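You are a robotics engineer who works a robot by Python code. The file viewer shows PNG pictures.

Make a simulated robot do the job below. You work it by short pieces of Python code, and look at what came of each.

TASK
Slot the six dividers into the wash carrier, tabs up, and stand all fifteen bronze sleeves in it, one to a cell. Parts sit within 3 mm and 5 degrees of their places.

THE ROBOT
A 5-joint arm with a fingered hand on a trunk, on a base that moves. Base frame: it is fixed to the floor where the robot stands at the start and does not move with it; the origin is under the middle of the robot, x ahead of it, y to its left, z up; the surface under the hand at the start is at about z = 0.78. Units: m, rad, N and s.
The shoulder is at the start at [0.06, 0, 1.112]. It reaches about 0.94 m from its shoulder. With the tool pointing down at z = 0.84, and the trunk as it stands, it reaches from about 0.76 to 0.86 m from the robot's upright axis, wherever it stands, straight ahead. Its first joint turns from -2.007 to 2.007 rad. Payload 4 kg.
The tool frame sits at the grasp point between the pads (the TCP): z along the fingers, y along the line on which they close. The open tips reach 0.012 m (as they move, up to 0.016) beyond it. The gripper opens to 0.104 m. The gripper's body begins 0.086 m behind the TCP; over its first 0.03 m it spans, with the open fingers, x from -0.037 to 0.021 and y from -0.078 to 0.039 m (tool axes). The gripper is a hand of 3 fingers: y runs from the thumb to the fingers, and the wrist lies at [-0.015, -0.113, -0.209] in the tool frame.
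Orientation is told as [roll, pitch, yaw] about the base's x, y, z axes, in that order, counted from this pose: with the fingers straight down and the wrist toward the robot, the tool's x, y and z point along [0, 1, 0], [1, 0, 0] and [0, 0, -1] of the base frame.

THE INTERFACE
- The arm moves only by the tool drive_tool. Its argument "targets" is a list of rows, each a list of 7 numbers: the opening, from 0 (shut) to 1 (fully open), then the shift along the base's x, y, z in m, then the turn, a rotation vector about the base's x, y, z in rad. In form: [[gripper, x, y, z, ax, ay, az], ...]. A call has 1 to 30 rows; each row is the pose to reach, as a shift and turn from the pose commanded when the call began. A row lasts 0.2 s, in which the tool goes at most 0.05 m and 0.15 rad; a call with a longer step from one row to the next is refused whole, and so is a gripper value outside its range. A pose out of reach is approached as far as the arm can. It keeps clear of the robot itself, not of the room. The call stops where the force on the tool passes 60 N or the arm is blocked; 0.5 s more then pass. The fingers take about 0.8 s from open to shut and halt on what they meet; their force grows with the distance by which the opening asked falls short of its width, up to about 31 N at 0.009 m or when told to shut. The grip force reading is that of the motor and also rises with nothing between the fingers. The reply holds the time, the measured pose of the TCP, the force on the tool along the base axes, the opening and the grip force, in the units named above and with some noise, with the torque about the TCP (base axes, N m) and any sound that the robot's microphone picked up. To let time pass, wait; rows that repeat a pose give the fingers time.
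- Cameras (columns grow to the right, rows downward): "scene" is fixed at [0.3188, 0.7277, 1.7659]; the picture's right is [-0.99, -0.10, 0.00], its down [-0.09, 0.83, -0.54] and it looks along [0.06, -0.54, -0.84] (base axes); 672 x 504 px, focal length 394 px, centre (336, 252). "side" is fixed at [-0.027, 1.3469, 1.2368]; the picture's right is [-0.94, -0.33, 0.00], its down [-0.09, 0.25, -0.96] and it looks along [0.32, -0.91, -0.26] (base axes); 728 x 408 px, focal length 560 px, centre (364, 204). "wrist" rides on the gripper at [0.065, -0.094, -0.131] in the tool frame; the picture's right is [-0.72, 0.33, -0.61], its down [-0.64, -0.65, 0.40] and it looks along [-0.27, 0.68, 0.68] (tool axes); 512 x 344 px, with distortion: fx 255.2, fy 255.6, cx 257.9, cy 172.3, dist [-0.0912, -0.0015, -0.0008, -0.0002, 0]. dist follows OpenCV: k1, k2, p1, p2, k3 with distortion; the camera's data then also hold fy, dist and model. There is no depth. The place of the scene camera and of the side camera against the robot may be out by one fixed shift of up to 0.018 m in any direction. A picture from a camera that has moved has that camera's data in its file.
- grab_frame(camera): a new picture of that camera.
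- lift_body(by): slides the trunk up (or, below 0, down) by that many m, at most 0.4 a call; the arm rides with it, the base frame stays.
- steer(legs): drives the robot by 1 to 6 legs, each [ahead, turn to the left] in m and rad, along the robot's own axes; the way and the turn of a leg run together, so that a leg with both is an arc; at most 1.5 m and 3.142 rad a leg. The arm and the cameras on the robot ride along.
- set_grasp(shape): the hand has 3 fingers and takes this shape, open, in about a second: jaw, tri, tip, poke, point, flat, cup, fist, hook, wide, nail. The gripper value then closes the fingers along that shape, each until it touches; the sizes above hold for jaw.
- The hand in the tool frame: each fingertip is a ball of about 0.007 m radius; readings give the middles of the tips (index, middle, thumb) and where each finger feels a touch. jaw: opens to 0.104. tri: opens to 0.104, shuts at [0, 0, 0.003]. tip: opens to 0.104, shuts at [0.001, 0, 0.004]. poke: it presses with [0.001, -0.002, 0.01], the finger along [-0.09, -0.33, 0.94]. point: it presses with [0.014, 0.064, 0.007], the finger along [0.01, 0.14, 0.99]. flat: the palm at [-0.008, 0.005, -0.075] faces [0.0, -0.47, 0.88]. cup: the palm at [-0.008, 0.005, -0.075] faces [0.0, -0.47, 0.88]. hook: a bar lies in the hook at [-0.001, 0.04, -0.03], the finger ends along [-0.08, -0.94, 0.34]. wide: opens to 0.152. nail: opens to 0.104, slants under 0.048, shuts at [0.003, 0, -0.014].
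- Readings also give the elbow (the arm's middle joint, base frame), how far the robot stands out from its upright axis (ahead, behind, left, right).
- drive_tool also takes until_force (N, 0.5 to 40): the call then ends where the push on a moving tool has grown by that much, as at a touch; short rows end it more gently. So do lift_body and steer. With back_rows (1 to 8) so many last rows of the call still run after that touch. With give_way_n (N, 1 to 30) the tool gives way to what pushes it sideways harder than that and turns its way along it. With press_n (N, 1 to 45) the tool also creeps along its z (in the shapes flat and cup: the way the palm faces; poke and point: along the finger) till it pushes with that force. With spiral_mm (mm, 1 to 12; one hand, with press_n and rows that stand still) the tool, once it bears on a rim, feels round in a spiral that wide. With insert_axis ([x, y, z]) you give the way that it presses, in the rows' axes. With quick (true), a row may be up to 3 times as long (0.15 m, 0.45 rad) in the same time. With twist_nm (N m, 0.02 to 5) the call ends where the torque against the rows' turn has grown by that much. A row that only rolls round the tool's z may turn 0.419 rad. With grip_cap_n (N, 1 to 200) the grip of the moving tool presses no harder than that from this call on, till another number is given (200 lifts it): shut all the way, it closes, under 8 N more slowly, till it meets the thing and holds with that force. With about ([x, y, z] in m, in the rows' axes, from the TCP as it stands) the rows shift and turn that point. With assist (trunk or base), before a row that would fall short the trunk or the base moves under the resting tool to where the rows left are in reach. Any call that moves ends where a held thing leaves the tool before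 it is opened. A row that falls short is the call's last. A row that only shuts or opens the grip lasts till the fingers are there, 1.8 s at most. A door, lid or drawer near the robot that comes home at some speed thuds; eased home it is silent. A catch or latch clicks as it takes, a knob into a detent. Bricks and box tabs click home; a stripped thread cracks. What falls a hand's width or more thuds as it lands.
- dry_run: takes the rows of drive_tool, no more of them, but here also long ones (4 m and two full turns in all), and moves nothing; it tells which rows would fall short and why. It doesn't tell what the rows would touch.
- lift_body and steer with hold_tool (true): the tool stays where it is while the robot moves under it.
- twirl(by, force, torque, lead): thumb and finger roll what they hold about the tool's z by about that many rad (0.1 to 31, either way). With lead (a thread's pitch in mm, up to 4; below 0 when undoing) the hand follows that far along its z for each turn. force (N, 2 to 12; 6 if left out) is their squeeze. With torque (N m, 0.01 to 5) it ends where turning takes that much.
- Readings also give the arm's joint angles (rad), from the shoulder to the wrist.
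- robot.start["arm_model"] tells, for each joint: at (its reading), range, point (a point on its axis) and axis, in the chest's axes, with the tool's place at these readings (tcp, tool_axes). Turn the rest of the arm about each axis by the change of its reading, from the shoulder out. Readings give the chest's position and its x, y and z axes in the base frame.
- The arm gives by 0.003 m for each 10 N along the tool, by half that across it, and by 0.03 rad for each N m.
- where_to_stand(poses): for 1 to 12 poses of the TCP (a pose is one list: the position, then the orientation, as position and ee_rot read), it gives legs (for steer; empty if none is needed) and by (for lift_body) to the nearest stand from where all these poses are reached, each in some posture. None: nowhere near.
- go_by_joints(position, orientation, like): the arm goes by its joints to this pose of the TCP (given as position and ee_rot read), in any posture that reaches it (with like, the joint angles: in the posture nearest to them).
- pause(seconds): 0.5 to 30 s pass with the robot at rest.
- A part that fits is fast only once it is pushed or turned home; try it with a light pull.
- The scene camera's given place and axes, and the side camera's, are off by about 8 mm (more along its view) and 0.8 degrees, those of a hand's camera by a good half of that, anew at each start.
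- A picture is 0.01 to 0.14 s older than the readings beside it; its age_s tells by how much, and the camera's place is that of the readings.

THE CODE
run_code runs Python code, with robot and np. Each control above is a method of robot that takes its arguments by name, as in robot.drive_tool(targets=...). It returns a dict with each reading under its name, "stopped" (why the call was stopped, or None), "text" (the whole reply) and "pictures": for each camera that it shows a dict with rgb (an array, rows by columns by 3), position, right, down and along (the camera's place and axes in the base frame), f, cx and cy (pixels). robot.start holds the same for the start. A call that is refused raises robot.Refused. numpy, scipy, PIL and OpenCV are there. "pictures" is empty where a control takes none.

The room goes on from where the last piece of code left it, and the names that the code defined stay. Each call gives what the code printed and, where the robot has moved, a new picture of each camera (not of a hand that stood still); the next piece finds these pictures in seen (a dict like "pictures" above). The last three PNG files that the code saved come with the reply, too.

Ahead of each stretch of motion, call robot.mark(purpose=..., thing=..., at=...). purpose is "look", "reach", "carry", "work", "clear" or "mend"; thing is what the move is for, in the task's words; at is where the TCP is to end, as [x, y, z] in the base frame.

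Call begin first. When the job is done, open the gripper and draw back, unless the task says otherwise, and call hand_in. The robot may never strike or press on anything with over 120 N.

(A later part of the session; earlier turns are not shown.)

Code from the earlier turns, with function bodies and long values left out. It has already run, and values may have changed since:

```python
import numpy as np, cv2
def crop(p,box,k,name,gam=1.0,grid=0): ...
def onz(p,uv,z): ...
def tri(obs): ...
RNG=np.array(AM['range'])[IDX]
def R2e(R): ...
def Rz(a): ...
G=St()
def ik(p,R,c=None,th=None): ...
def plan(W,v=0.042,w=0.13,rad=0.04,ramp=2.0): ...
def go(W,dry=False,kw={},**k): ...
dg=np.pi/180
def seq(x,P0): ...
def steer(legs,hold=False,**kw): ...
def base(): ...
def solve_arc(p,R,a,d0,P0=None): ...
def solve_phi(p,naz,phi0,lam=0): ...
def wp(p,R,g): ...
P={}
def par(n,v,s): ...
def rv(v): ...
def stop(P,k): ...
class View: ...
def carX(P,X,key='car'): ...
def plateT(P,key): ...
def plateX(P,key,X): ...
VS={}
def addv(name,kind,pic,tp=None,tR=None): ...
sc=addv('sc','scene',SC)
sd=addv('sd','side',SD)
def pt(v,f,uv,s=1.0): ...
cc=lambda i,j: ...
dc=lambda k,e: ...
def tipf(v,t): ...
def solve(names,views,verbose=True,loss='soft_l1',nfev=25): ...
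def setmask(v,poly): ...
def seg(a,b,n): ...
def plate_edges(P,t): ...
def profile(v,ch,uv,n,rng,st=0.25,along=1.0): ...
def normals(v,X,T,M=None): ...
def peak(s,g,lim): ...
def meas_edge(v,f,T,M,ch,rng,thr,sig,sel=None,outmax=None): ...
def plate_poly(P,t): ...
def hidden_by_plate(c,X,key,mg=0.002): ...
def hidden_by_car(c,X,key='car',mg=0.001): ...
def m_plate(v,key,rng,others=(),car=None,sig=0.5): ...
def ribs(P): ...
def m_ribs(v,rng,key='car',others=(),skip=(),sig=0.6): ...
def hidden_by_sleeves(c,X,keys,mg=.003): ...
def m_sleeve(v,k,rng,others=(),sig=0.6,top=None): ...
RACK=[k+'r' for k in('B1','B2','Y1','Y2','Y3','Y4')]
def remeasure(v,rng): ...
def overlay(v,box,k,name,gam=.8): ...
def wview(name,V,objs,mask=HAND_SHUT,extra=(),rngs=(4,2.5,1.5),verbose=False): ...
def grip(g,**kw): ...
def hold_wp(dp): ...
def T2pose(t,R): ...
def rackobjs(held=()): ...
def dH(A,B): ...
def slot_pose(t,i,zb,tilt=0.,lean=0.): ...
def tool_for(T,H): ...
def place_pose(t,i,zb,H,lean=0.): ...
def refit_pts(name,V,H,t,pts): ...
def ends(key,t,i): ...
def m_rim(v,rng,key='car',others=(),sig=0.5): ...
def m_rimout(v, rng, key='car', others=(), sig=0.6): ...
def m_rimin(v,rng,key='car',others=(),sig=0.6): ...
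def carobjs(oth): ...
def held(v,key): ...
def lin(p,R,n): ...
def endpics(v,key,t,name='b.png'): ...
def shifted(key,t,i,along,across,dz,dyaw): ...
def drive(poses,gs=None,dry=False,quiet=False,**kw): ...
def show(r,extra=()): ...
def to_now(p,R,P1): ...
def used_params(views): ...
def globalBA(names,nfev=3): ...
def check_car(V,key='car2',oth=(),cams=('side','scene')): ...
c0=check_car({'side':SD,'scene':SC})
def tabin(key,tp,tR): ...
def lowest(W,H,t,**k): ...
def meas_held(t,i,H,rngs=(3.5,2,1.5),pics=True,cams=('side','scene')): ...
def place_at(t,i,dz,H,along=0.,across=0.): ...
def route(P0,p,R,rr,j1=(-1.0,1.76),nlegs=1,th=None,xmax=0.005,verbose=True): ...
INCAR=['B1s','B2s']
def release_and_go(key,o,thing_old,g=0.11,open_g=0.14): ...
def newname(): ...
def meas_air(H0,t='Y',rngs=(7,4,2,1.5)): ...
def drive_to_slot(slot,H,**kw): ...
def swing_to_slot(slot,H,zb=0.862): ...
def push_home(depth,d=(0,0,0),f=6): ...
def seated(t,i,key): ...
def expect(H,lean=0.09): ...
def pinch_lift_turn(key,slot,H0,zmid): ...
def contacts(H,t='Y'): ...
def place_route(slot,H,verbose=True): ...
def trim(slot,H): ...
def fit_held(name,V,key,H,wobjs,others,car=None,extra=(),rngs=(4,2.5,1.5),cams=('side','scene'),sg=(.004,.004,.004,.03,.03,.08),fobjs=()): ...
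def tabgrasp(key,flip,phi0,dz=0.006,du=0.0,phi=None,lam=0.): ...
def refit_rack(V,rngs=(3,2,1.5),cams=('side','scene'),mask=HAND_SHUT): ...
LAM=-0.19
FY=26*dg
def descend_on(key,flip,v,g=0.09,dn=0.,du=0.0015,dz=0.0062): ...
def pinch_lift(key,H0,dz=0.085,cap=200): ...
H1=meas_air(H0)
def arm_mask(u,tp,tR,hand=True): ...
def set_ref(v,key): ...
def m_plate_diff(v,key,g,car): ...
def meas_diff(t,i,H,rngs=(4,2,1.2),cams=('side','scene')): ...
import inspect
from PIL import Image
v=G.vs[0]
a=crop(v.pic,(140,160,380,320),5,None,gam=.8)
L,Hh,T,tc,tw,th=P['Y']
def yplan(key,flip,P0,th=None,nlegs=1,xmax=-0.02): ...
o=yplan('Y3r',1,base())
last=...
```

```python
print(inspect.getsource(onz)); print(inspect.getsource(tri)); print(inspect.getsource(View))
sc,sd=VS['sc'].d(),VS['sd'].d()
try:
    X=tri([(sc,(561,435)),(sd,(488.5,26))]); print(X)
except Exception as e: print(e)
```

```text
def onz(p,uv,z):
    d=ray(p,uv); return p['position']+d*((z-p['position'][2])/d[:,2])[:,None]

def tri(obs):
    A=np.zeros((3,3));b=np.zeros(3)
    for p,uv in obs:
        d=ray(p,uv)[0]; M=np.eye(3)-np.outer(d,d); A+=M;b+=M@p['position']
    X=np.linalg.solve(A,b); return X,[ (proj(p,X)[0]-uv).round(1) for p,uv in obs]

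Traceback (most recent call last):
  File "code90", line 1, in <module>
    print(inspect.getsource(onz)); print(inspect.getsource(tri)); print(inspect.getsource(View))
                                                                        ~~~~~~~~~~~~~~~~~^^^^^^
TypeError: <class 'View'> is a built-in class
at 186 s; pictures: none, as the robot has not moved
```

```python
sc,sd=VS['sc'].d(),VS['sd'].d()
X,e=tri([(sc,(561,435)),(sd,(488.5,26))]); print(X,e,Rz(-G.th)@(X-G.c))
for uv in [(561,435),(611,395),(671,463)]:
    Y=onz(sc,uv,X[2])[0]; print(uv,Y,Rz(-G.th)@(Y-G.c))
print('table edge',onz(sc,[(384,110),(383,200),(381,300),(378,400),(377,480)],0.78))
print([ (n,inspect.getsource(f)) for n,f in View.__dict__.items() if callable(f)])
```

```text
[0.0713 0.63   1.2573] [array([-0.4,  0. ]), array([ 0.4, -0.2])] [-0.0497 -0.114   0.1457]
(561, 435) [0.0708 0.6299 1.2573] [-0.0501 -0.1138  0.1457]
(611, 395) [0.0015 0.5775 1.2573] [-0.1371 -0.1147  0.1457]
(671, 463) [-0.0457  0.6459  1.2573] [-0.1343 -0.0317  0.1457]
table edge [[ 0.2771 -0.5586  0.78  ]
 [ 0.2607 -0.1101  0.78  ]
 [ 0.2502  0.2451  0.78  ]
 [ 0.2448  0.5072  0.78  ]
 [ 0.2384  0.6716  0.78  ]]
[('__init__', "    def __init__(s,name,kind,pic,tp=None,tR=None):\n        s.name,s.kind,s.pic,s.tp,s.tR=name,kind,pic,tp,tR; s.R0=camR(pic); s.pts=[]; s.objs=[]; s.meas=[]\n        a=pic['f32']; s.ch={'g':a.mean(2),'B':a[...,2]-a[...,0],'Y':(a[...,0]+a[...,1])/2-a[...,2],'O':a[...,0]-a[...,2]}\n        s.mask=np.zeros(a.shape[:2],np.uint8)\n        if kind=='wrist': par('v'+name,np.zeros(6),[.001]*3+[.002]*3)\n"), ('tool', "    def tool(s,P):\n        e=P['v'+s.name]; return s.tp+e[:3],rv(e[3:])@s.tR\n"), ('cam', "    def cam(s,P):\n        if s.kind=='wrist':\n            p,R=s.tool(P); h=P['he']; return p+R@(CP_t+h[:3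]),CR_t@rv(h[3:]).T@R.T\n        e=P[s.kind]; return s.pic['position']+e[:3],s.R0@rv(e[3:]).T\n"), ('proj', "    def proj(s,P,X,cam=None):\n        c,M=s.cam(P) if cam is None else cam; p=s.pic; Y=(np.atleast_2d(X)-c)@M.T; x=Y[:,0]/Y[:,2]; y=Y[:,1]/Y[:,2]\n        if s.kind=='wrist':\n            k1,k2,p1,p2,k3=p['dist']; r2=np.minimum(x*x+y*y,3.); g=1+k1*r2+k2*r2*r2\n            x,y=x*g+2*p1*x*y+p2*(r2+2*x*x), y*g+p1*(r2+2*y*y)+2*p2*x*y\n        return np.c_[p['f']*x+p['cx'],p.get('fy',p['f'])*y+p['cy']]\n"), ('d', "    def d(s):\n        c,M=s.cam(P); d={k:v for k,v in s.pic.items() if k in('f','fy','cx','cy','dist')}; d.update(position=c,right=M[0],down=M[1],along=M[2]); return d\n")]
at 186 s; pictures: none, as the robot has not moved
```

```python
seated('Y',2,'Y2s')
V=release_and_go('Y3r',o,'yellow divider',g=0.11,open_g=0.11)
print(check_car(V,oth=INCAR),c0 if 'c0' in globals() else None)
```

```text
prepos [0.2286 0.354  0.8937]
{'stopped': None, 'time': 186.8, 'position': [0.4149, 0.1473, 0.8356], 'ee_rot': [0.387, -0.111, -1.562], 'wrist_force': [0.5, -0.2, -0.8], 'moment': [-0.01, -0.01, 0.03], 'grip_width': 0.0138, 'grip_force': 0.0, 'fingertips': [[0.0067, 0.0117, 0.0039], [-0.0119, 0.0129, 0.0041], [0.0, -0.0133, 0.0017]]}
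{'mean force': [-0.24, 0.2, 1.21]}
27 [ 1.7624  0.8366  1.0783 -0.1362 -2.5786] [1.8318 1.1118 1.4989 1.8811 0.5302]
{'stopped': None, 'time': 192.6, 'position': [0.2288, 0.3538, 0.8925], 'ee_rot': [0.441, -0.192, 1.505], 'wrist_force': [-0.3, -0.4, 0.6], 'moment': [0.0, -0.03, -0.01], 'grip_width': 0.0139, 'grip_force': 0.0}
{'stopped': None, 'time': 197.1, 'position': [0.3796, 0.5912, 0.893], 'ee_rot': [0.444, -0.189, -3.042], 'wrist_force': [0.1, 0.0, 0.4], 'moment': [0.02, -0.01, -0.02], 'grip_width': 0.0139, 'grip_force': 0.0, 'robot x, y, heading': [0.02, 0.3455, 2.377], 'chest position': [0.0189, 0.3456, 1.1114], 'joint angles': [1.834, 1.108, 0.0, 1.098, 0.0, 1.871, -2.59]}
planned [0.0026 0.3405 2.3055] got [0.0189 0.3456 1.1114] 2.3742277568668353
{'chkside': (62, 0.2), 'chkscene': (76, 0.28)}
[0.4061 0.1283 0.03  ] [0.4062 0.1284 0.0314]
at 197 s; pictures: scene, wrist, side
```

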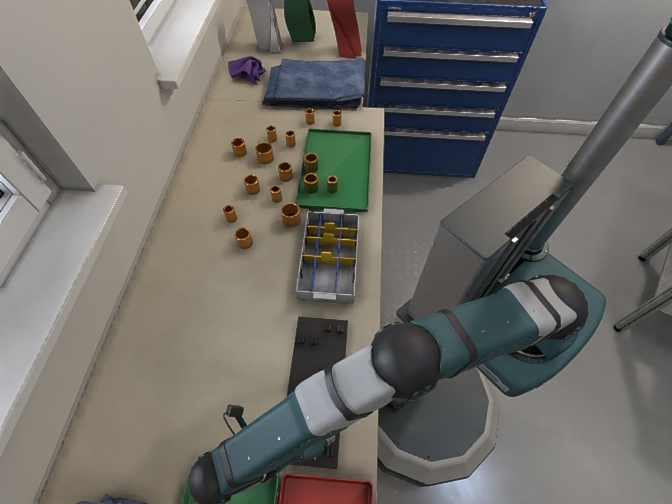

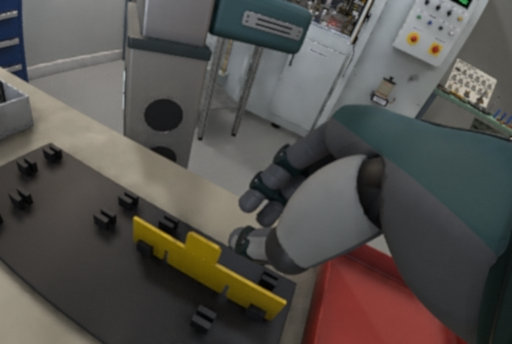

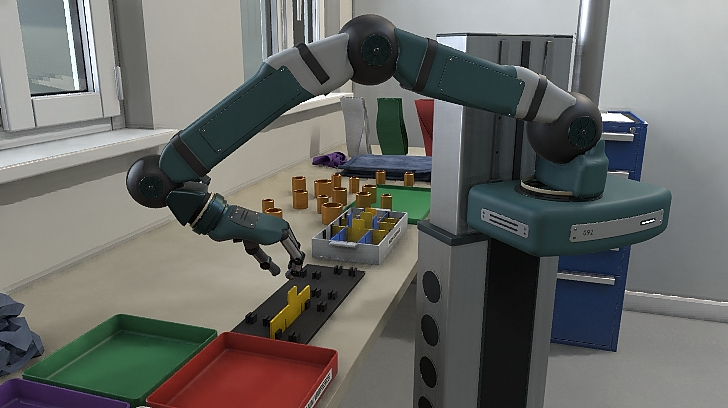

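```python
v=refit_rack(V); overlay(v,(100,170,340,344),5,'a.png')
G.cp,G.cR=v.tool(P)
pg,Rg,phi=tabgrasp('Y3r',1,FY,dz=0.0062,du=0.0015,lam=LAM); print(pg,phi/dg,ik(pg,Rg))
go([wp(pg+[0,0,.022],Rg,0.09),wp(pg,Rg,0.09)],v=0.012,rad=0.01,dry=True)
crop(V['scene'],(280,195,380,315),8,'b.png'); crop(V['side'],(300,180,420,275),8,'c.png')
```

```text
{'w55': (51, 0.29), 'w55side': (42, 0.34)}
Y3r [ 0.3791  0.571  -0.0001 -1.5466 -0.0001  0.0039] change [ 0.0002 -0.0005 -0.0001 -0.0007 -0.      0.0068]
[0.3795 0.5634 0.8374] 26.72575157388095 (array([ 1.8905,  1.1915,  1.1126,  1.7811, -2.5647]), np.float64(0.6287977511745672), np.float64(7.25613327637898e-13))
7 rows; qmin [ 1.8437  1.1172  1.0936  1.7812 -2.5895] qmax [ 1.8905  1.1915  1.131   1.867  -2.5647]
every row is in reach
fingertips at the last pose, as now bent (base frame): [[0.365, 0.557, 0.839], [0.362, 0.572, 0.832], [0.39, 0.564, 0.834]]
at 197 s; pictures: scene, wrist, side, a.png, b.png, c.png
```

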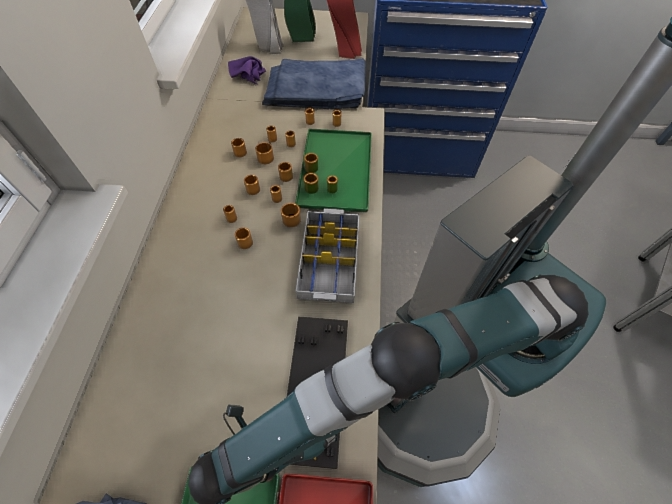

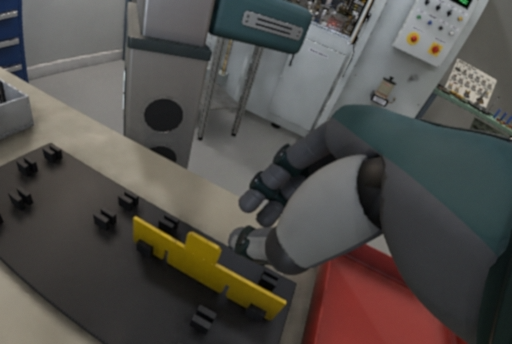

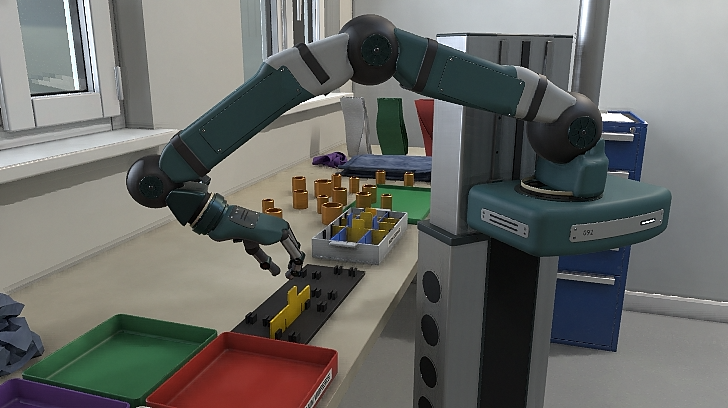

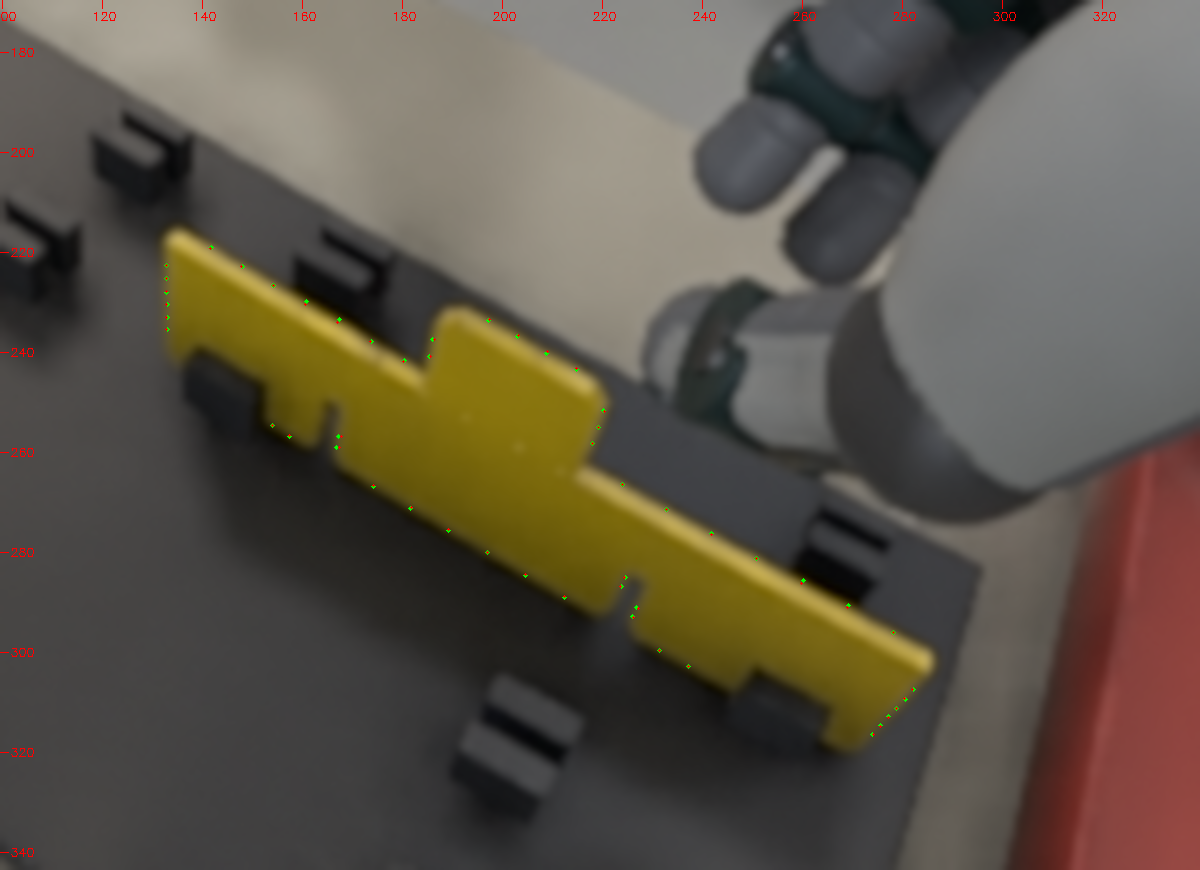

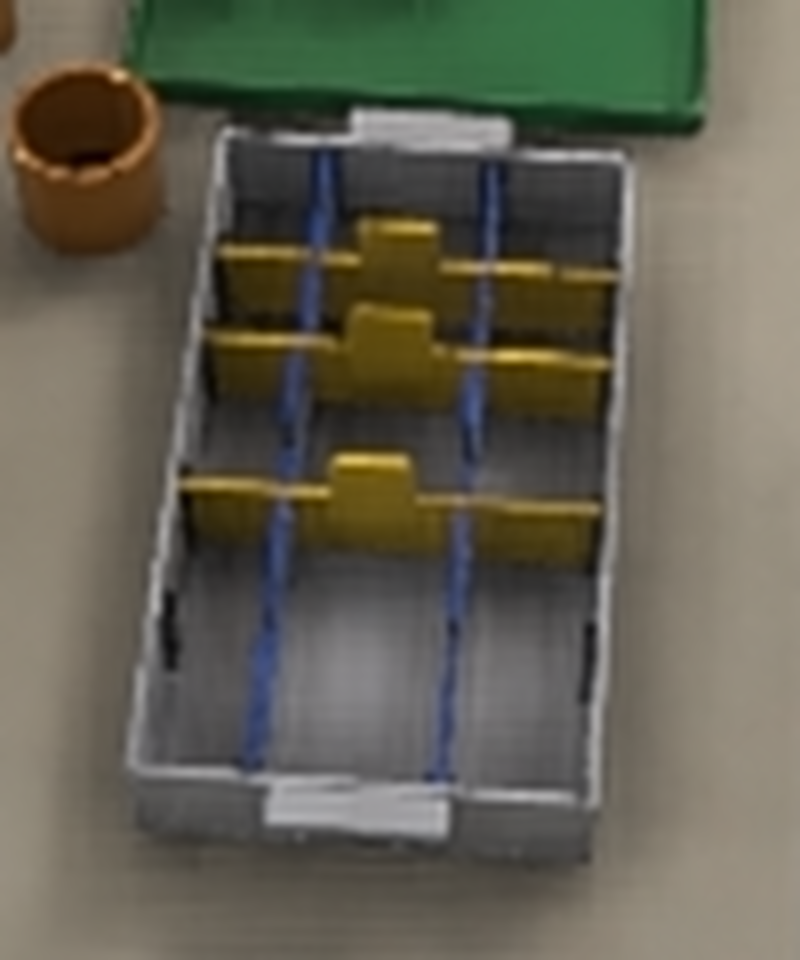

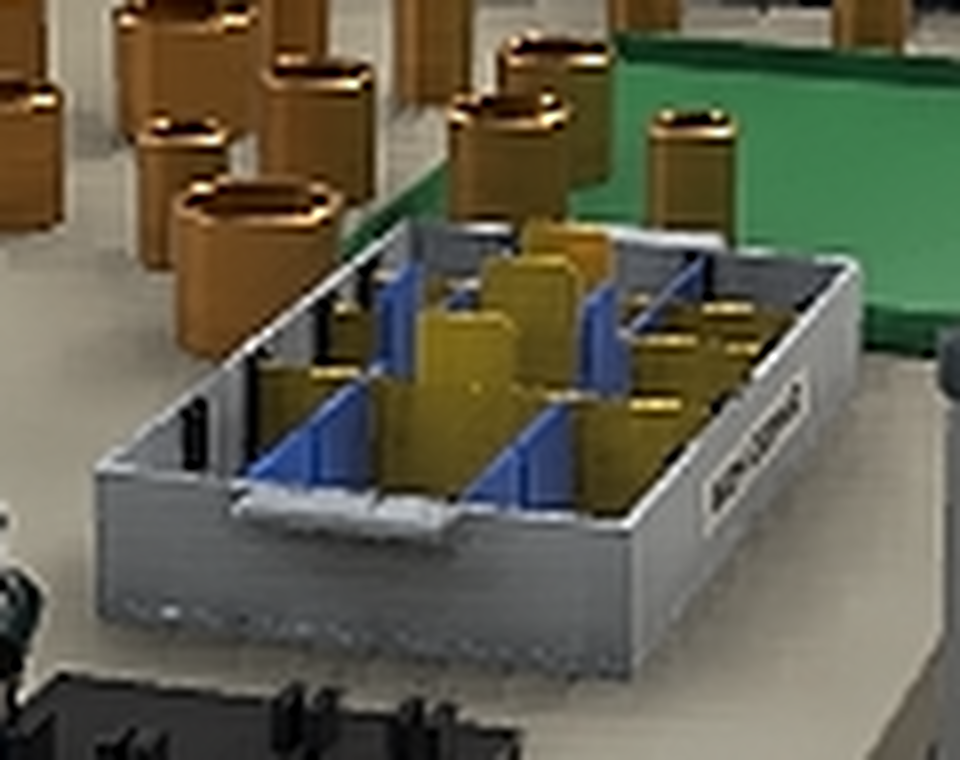

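```python
H0=descend_on('Y3r',1,v,g=0.09)
crop(G.views[-1]['wrist'],(100,120,400,344),4,'a.png',gam=.8)
```

```text
[0.3795 0.5634 0.8374] 26.72575157388095 [ 1.8905  1.1915  1.1126  1.7811 -2.5647]
{'stopped': None, 'time': 200.6, 'position': [0.3778, 0.5636, 0.84], 'ee_rot': [0.465, -0.187, -3.114], 'wrist_force': [0.1, 0.0, 0.0], 'moment': [-0.02, 0.01, 0.0], 'grip_width': 0.01, 'grip_force': 0.0}
None
{'w56': (34, 0.3)}
[ 0.0016  0.0019 -0.0006  0.0007  0.0004  0.0007] [0.3794 0.5637 0.8381] [ 0.4644 -0.1901 -3.1128]
tab top corners in tool [[-12.1, 1.3, -12.0], [14.3, 1.4, 1.2]] [[0.0067, 0.0117, 0.0039], [-0.0113, 0.0121, 0.0039], [0.0009, -0.0128, 0.0032]]
at 201 s; pictures: scene, wrist, side, a.png
```

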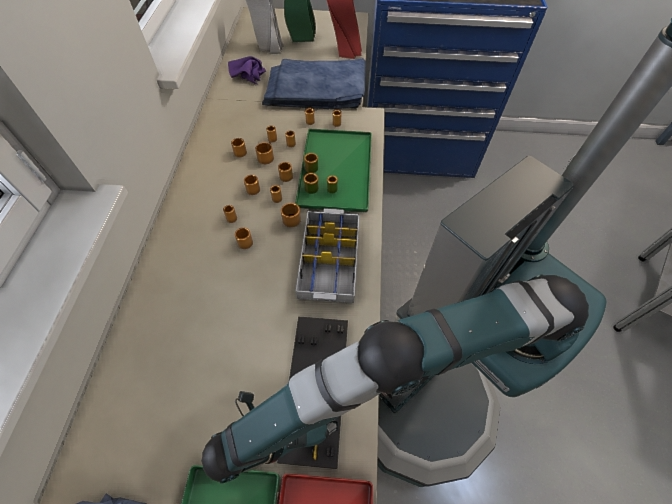

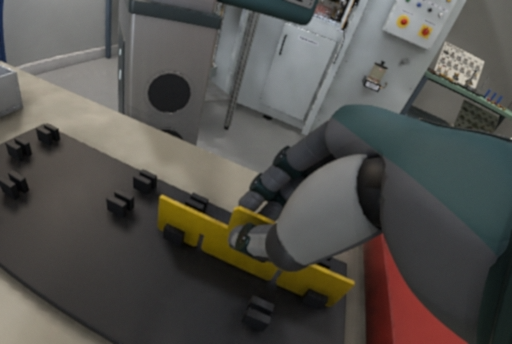

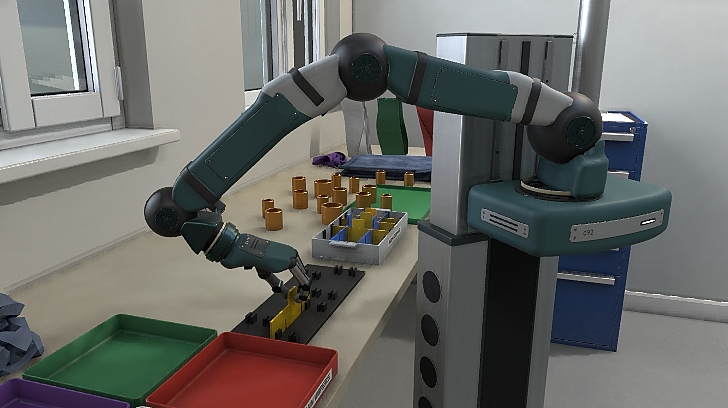

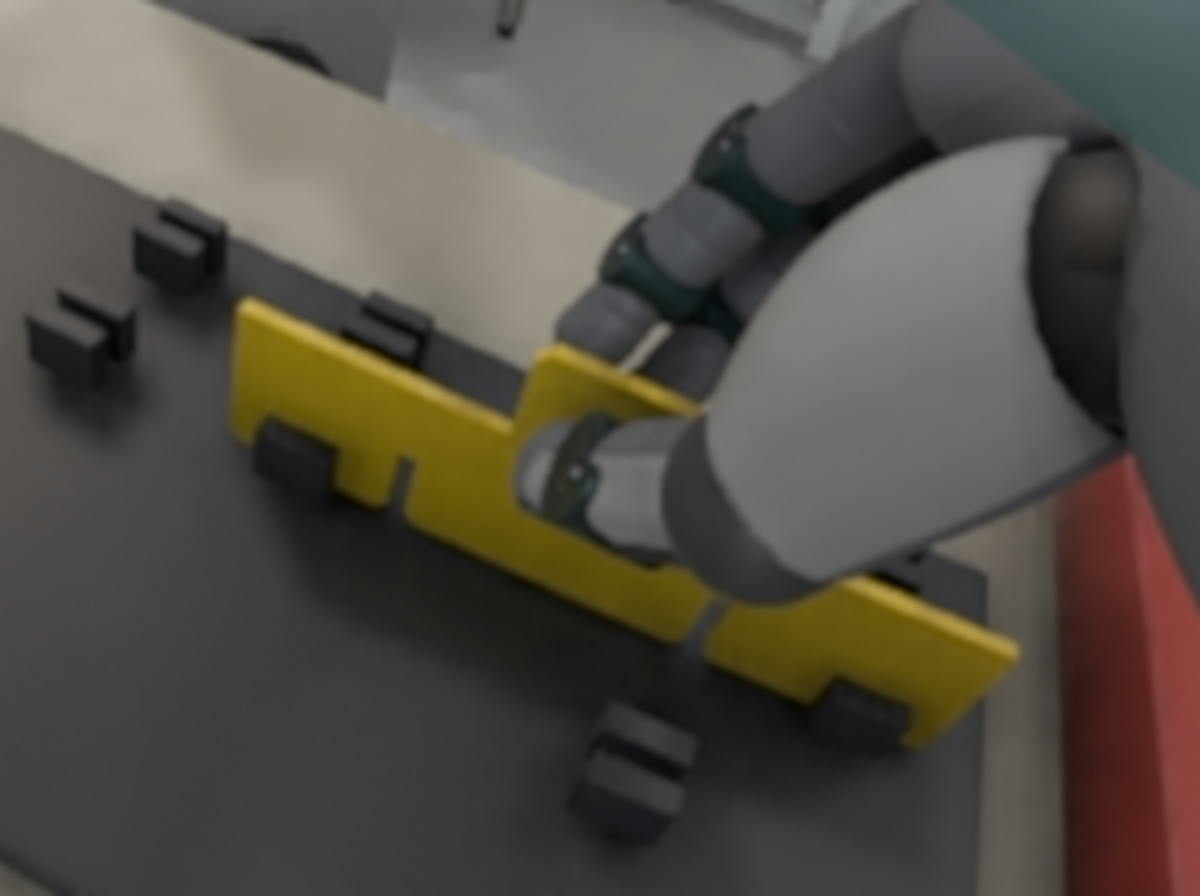

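```python
def pinch_lift_turn(key,slot,H0,zmid):
    He=expect(H0,0.0); pp,Rp,l2,P2=place_route(slot,He); ph,Rh=to_now(pp+[0,0,0.04],Rp,P2); print('prepos',ph)
    g0=G.g; G.g=0.
    w0_=hold_wp([0,0,0.09]); wend=wp(ph,Rh,0.); mid=(np.array(w0_)+wend)/2; mid[2]=zmid
    Pz,gs=plan([w0_,mid,wend],rad=0.02,w=0.13,v=0.036); Pz=[(G.cp+[0,0,0.005],G.cR)]+Pz
    L=P['Y'][0]; C=np.array([[-L/2,0,0],[L/2,0,0]])@H0[1].T+H0[0]; low=[round(float((p+C@R.T)[:,2].min()),3) for p,R in Pz]; Q=np.array([ik(p,R)[0] for p,R in Pz])
    print(len(Pz),low,Q.min(0),Q.max(0)); G.g=g0
    assert min(low[4:])>0.86 and (Q>RNG[:,0]).all() and (Q<RNG[:,1]).all()
    r=grip(0.0,grip_cap_n=200); RACK.remove(key)
    robot.mark(purpose='carry',thing='yellow divider',at=list(map(float,pp)))
    r=drive(Pz,0.); print(r['fingertips'])
    return meas_air(expect(H0,0.0))
H1=pinch_lift_turn('Y3r',3,H0,0.955); contacts(H1)
pp,Rp,l2,P2=place_route(3,H1)
```

```text
no route
legs [[0.427, -1.653]] -> [0.0274 0.7262] 41.3 [-0.      0.4816  1.801 ] cost 0.655
prepos [0.5128 0.7722 0.9214]
32 [0.792, 0.805, 0.84, 0.87, 0.874, 0.876, 0.879, 0.883, 0.888, 0.895, 0.902, 0.906, 0.906, 0.906, 0.905, 0.903, 0.899, 0.895, 0.889, 0.883, 0.878, 0.872, 0.868, 0.864, 0.861, 0.859, 0.859, 0.859, 0.861, 0.864, 0.868, 0.87] [ 1.7978  0.6324  1.1198 -0.3372 -2.5683] [1.8908 1.1786 1.8282 1.8589 0.5723]
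Traceback (most recent call last):
  File "code95", line 13, in <module>
    H1=pinch_lift_turn('Y3r',3,H0,0.955); contacts(H1)
  File "code95", line 8, in pinch_lift_turn
    assert min(low[4:])>0.86 and (Q>RNG[:,0]).all() and (Q<RNG[:,1]).all()
           ^^^^^^^^^^^^^^^^^^^^^^^^^^^^^^^^^^^^^^^^^^^^^^^^^^^^^^^^^^^^^^^
AssertionError
at 201 s; pictures: none, as the robot has not moved
```

```python
H1=pinch_lift_turn('Y3r',3,H0,0.963); contacts(H1)
pp,Rp,l2,P2=place_route(3,H1)
```

```text
no route
legs [[0.427, -1.653]] -> [0.0274 0.7262] 41.3 [-0.      0.4816  1.801 ] cost 0.655
prepos [0.5128 0.7722 0.9214]
32 [0.792, 0.805, 0.84, 0.87, 0.875, 0.877, 0.881, 0.885, 0.891, 0.899, 0.907, 0.911, 0.912, 0.912, 0.911, 0.91, 0.907, 0.902, 0.896, 0.89, 0.884, 0.878, 0.873, 0.868, 0.865, 0.862, 0.861, 0.861, 0.862, 0.864, 0.868, 0.87] [ 1.7978  0.627   1.1198 -0.3372 -2.5683] [1.8908 1.1786 1.8282 1.8596 0.5723]
{'stopped': None, 'time': 201.5, 'position': [0.3779, 0.5636, 0.84], 'ee_rot': [0.464, -0.187, -3.114], 'wrist_force': [0.6, 0.0, -0.2], 'moment': [-0.02, -0.01, -0.03], 'grip_width': 0.0001, 'grip_force': 31.1, 'fingertips': [[0.0056, 0.0063, 0.0044], [-0.0107, 0.0062, 0.0036], [0.0003, -0.0094, 0.0031]]}
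{'mean force': [0.26, 0.07, 0.02], 'touch': [[0.0064, 0.0012, 0.0041], None, [0.0004, -0.0029, 0.0039]]}
{'stopped': None, 'time': 208.9, 'position': [0.5105, 0.7734, 0.9185], 'ee_rot': [0.469, -0.187, 0.114], 'wrist_force': [0.2, 0.4, 0.2], 'moment': [0.03, -0.01, 0.0], 'grip_width': 0.0001, 'grip_force': 30.9}
[[0.0052, 0.0041, 0.0037], [-0.0111, 0.0057, 0.0025], [-0.0013, -0.0065, 0.0022]]
{}
{'w57': (48, 0.2), 'w57side': (39, 0.2)}
Yaw57 [ 0.5199  0.7658  0.8675  1.7874  0.0183 -0.1092] sd [0.0006 0.0007 0.0005 0.0029 0.004  0.0048] view [ 0.0005  0.0015 -0.0015 -0.0004 -0.      0.0013]
in-hand change [-1.5317  6.5412  0.7258] mm [-0.0568  0.006  -0.1454]
touch: from tab centre, off plane, below top (mm) [[9.8, -0.5, 6.1], [-7.3, -0.4, 11.1], [3.2, 2.0, 8.7]]
no route
legs [[0.462, -1.785]] -> [0.0544 0.7475] 33.8 [-0.      0.4942  1.7244] cost 0.707
at 209 s; pictures: scene, wrist, side, a.png
```

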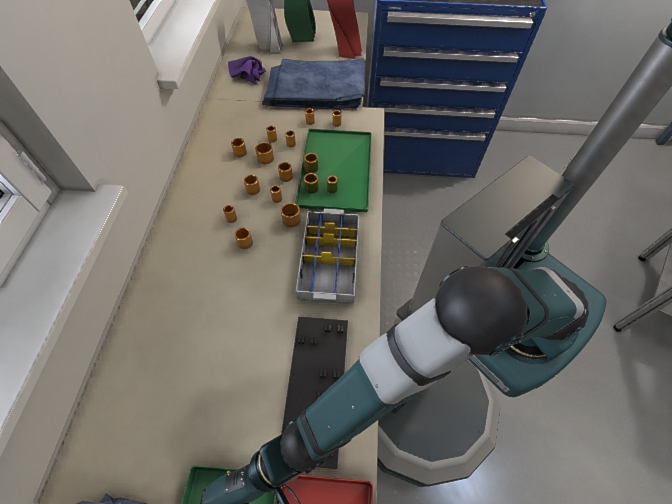

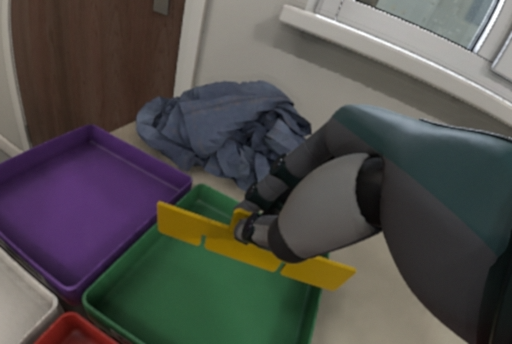

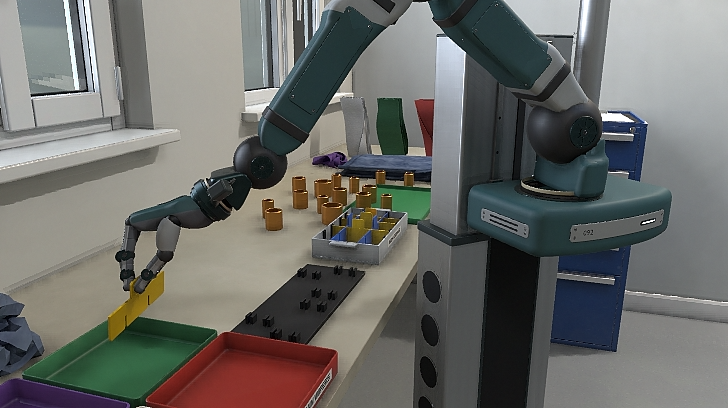

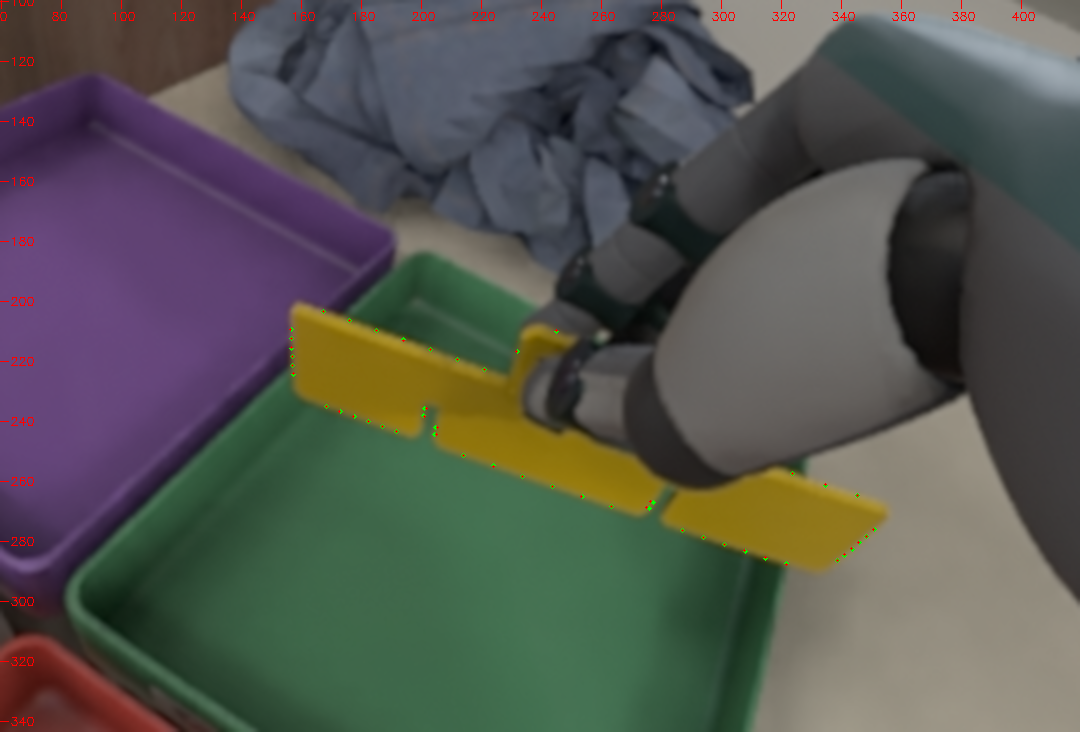

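```python
robot.mark(purpose='carry',thing='yellow divider',at=list(map(float,pp)))
r=steer(l2); print(r['fingertips'])
H2=meas_air(H1); contacts(H2)
p_,R_=place_at('Y',3,0.01,H2); print(ik(p_,R_)); pp,Rp=tool_for(slot_pose('Y',3,0.83),H2); solve_arc(pp,Rp,0,0)
```

```text
{'stopped': None, 'time': 213.9, 'position': [0.3934, 0.1979, 0.9208], 'ee_rot': [0.465, -0.188, -1.592], 'wrist_force': [-0.1, -0.5, 0.1], 'moment': [-0.03, 0.0, -0.03], 'grip_width': 0.0001, 'grip_force': 30.8, 'robot x, y, heading': [0.0349, 0.7457, 0.662], 'chest position': [0.0383, 0.7448, 1.1124], 'joint angles': [1.798, 0.707, 0.0, 1.827, 0.0, -0.335, 0.578]}
planned [0.0544 0.7475 0.5897] got [0.0383 0.7448 1.1124] 0.6643235135381169
[[0.0052, 0.0041, 0.0037], [-0.0111, 0.0051, 0.0017], [-0.0001, -0.0061, 0.0019]]
{'w58': (122, 0.21)}
{'w58': (161, 0.26), 'w58side': (13, 0.51), 'w58scene': (19, 0.63)}
Yaw58 [ 0.3862  0.1915  0.8686  0.0635  0.0266 -0.1082] sd [0.0002 0.0002 0.0003 0.0036 0.0048 0.0056] view [-0.0006  0.0012  0.0002 -0.      0.0014 -0.0001]
in-hand change [0.255  0.2084 0.0432] mm [-0.0045 -0.0102  0.0101]
touch: from tab centre, off plane, below top (mm) [[8.5, -1.4, 5.6], [-8.0, -1.2, 11.7], [2.9, 2.1, 7.6]]
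tilt -0.0057 move [ 0.0169  0.0006 -0.0331] [ 0.1096 -0.0272 -0.0346]
(array([ 1.7759,  0.7915,  1.7397, -0.2438,  0.6679]), np.float64(0.5047391153105807), np.float64(-1.9494675124405731e-10))
arc 0.0035 0 -> [0.0411 0.747 ] 38.1 err,r,J1 [-0.      0.5027  1.7804] mid x 0.04
at 214 s; pictures: scene, wrist, side, a.png
```

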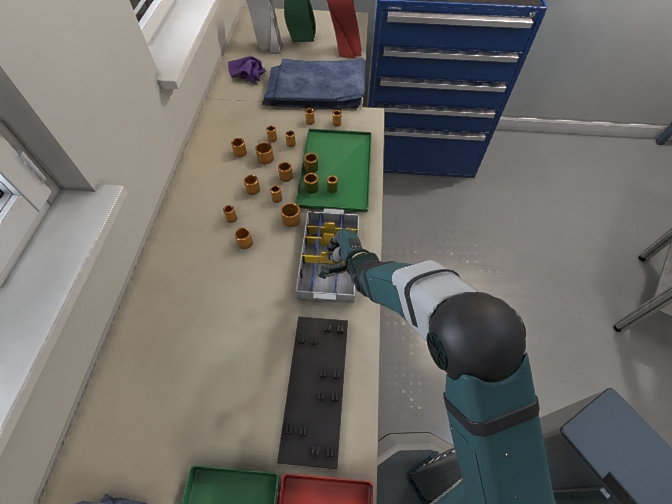

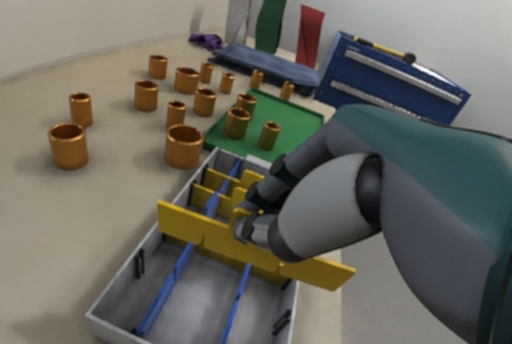

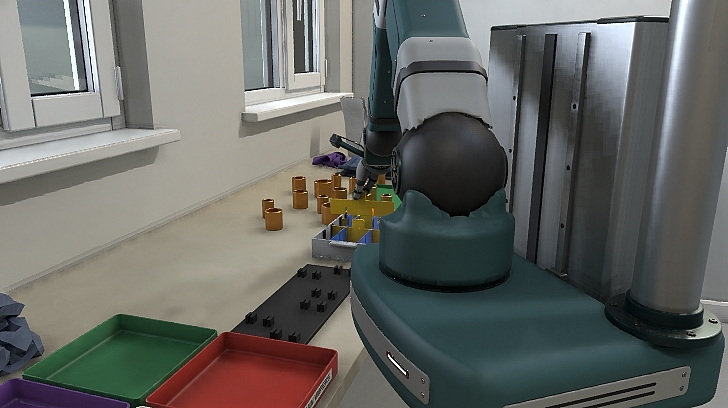

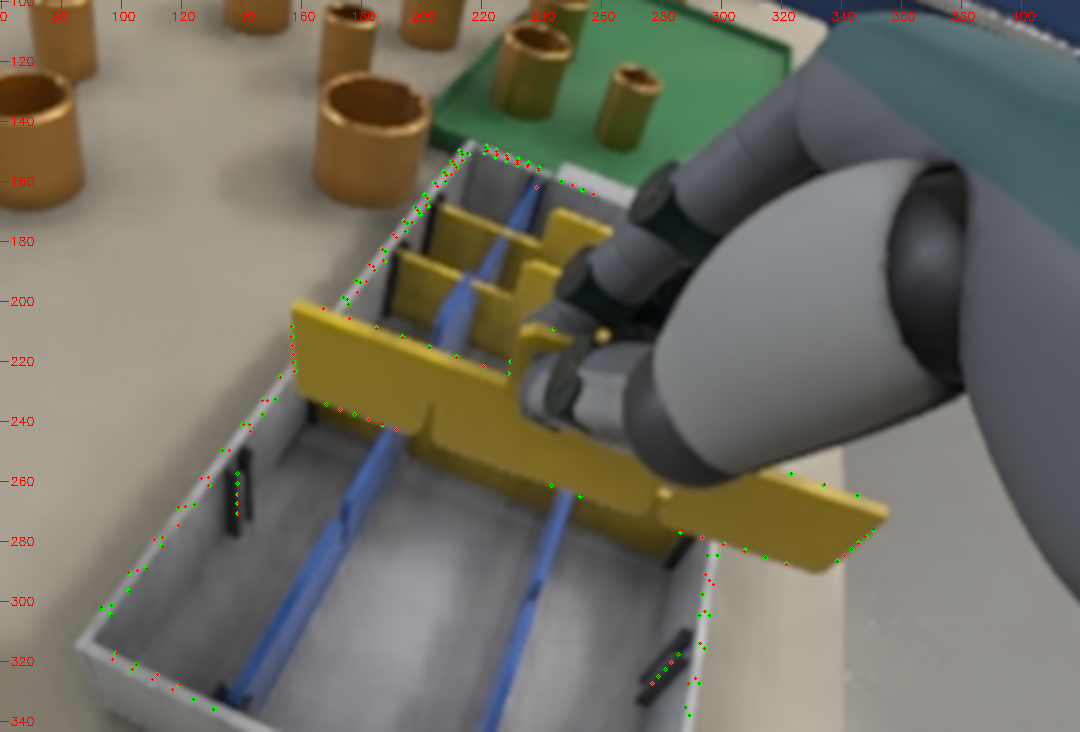

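```python
p_,R_=place_at('Y',3,0.005,H2,along=0.0003)
robot.mark(purpose='carry',thing='yellow divider',at=[float(p_[0]),float(p_[1]),0.837])
r=go([wp(p_+[0,0,0.012],R_,0),wp(p_,R_,0)],v=0.012,w=0.05,rad=0.01,kw=dict(until_force=4))
H3,E=meas_held('Y',3,H2); contacts(H3)
```

```text
tilt -0.0057 move [ 0.0172  0.0006 -0.0381] [ 0.1096 -0.0272 -0.0346]
{'stopped': None, 'time': 216.1, 'position': [0.4116, 0.1979, 0.8814], 'ee_rot': [0.487, -0.081, -1.631], 'wrist_force': [0.0, 0.1, 0.6], 'moment': [-0.02, -0.02, -0.01], 'grip_width': 0.0001, 'grip_force': 31.0}
{'w59': (121, 0.27)}
{'w59': (167, 0.23), 'w59side': (21, 0.33), 'w59scene': (13, 0.17)}
Yh59 [ 0.4046  0.1969  0.8295  0.0318 -0.0112 -0.0078] sd [0.0002 0.0002 0.0003 0.0045 0.0069 0.0053] view [ 0.0001 -0.0009  0.0009  0.0005  0.0008 -0.0017]
in-hand change [0.103  0.0373 0.026 ] mm [-0.003   0.0061 -0.002 ]
ends vs guide (along, across, over rim) mm [[0.3, -1.2, 3.9], [0.3, -1.0, 5.5]] lean -0.008
touch: from tab centre, off plane, below top (mm) [[8.6, -1.3, 5.7], [-7.1, 0.0, 11.4], [4.3, 1.4, 8.3]]
at 216 s; pictures: scene, wrist, side, a.png, b.png
```

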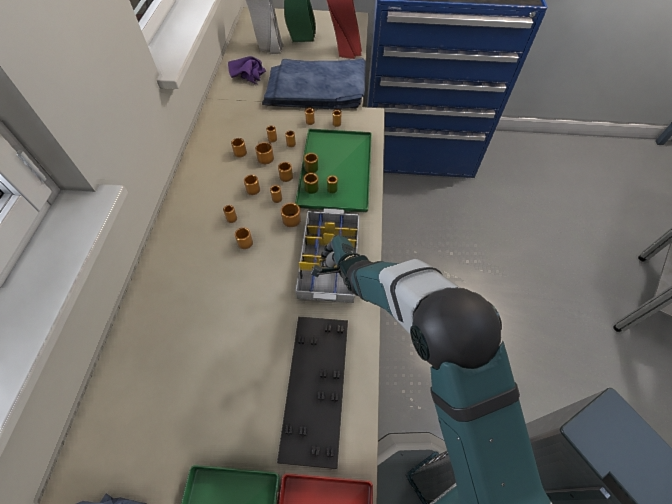

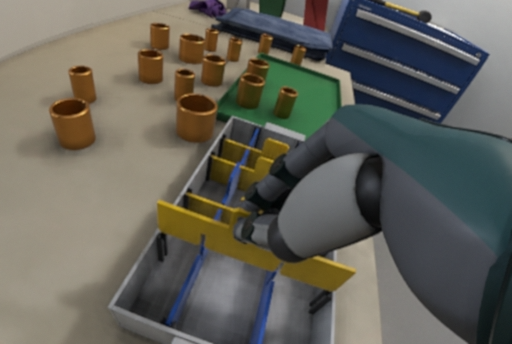

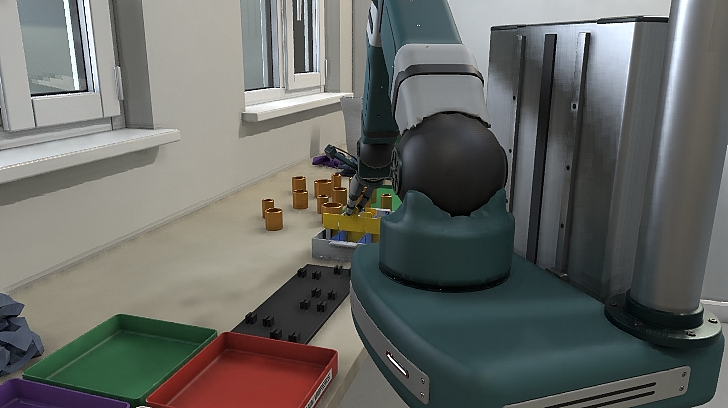

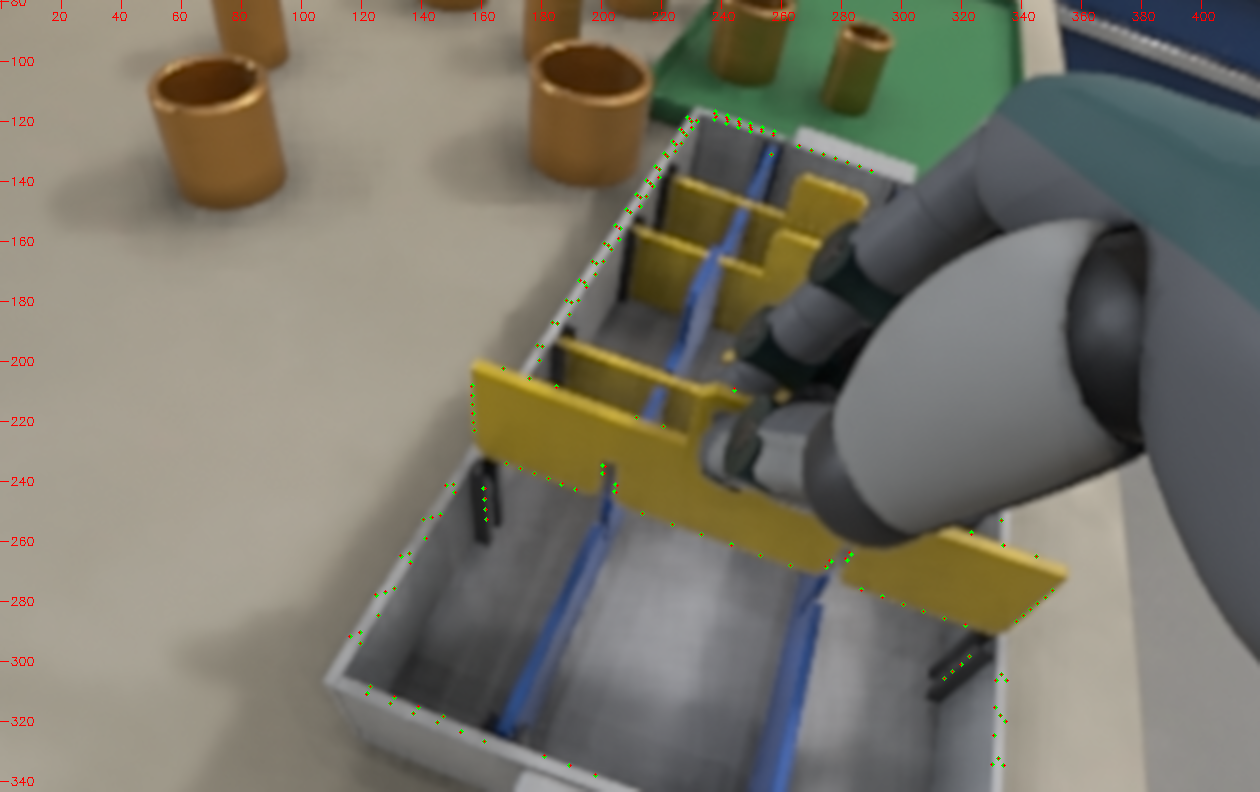

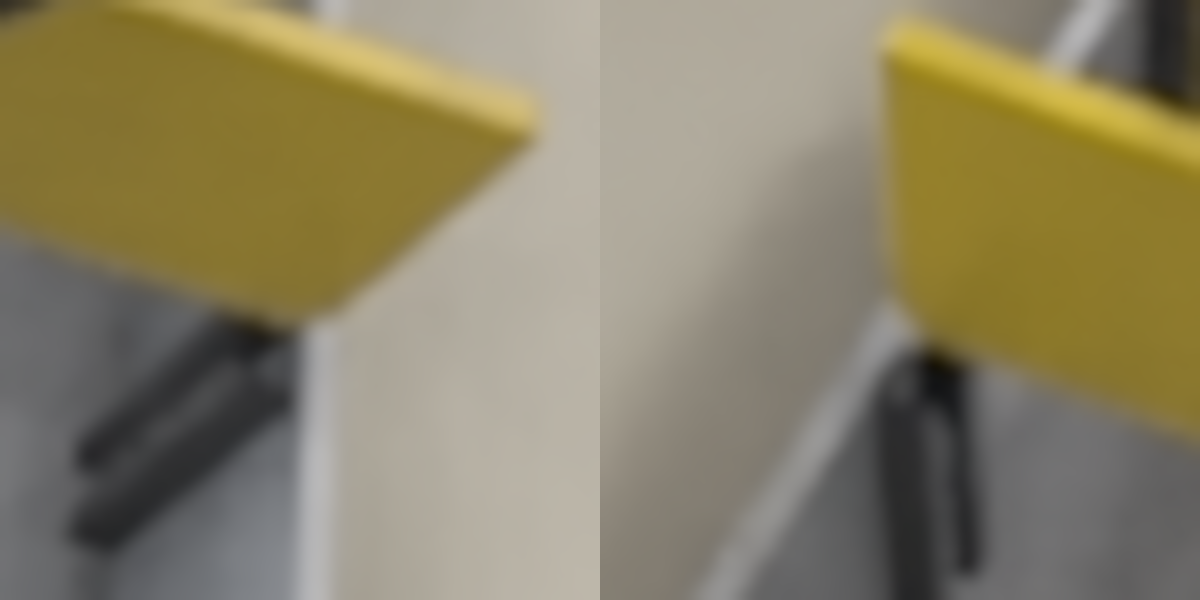

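```python
p0=G.cp.copy(); d=np.array([-0.0003,0.0006,0])
r=drive([(p0+d+[0,0,-z/1000],G.cR) for z in (2,5,8,11,14,18,22,26)],until_force=5); print(p0-G.cp)
H4,E=meas_held('Y',3,H3); contacts(H4)
```

```text
{'stopped': 'stopped in row 4: the force on the tool changed by as much as was aske', 'time': 217.4, 'position': [0.4091, 0.1994, 0.8783], 'ee_rot': [0.487, -0.081, -1.633], 'wrist_force': [-2.7, 0.6, 2.3], 'moment': [0.0, -0.02, -0.01], 'grip_width': 0.0001, 'grip_force': 30.2}
[ 0.0003 -0.0011  0.0043]
{'w60': (125, 0.26)}
{'w60': (170, 0.27), 'w60side': (22, 0.24), 'w60scene': (12, 0.41)}
Yh60 [ 0.4019  0.2     0.8256 -0.0416 -0.0003  0.0043] sd [0.0002 0.0002 0.0003 0.0043 0.0063 0.0053] view [-0.0015  0.0005  0.0003  0.0004  0.0007 -0.0009]
in-hand change [-0.6858 -1.3631 -0.6322] mm [-0.0231 -0.0152  0.0682]
ends vs guide (along, across, over rim) mm [[-2.2, 7.4, 0.8], [-2.5, -3.3, 0.8]] lean 0.004
touch: from tab centre, off plane, below top (mm) [[8.7, -0.6, 6.1], [-7.3, -1.5, 12.5], [3.7, 1.6, 7.5]]
at 217 s; pictures: scene, wrist, side, a.png, b.png
```

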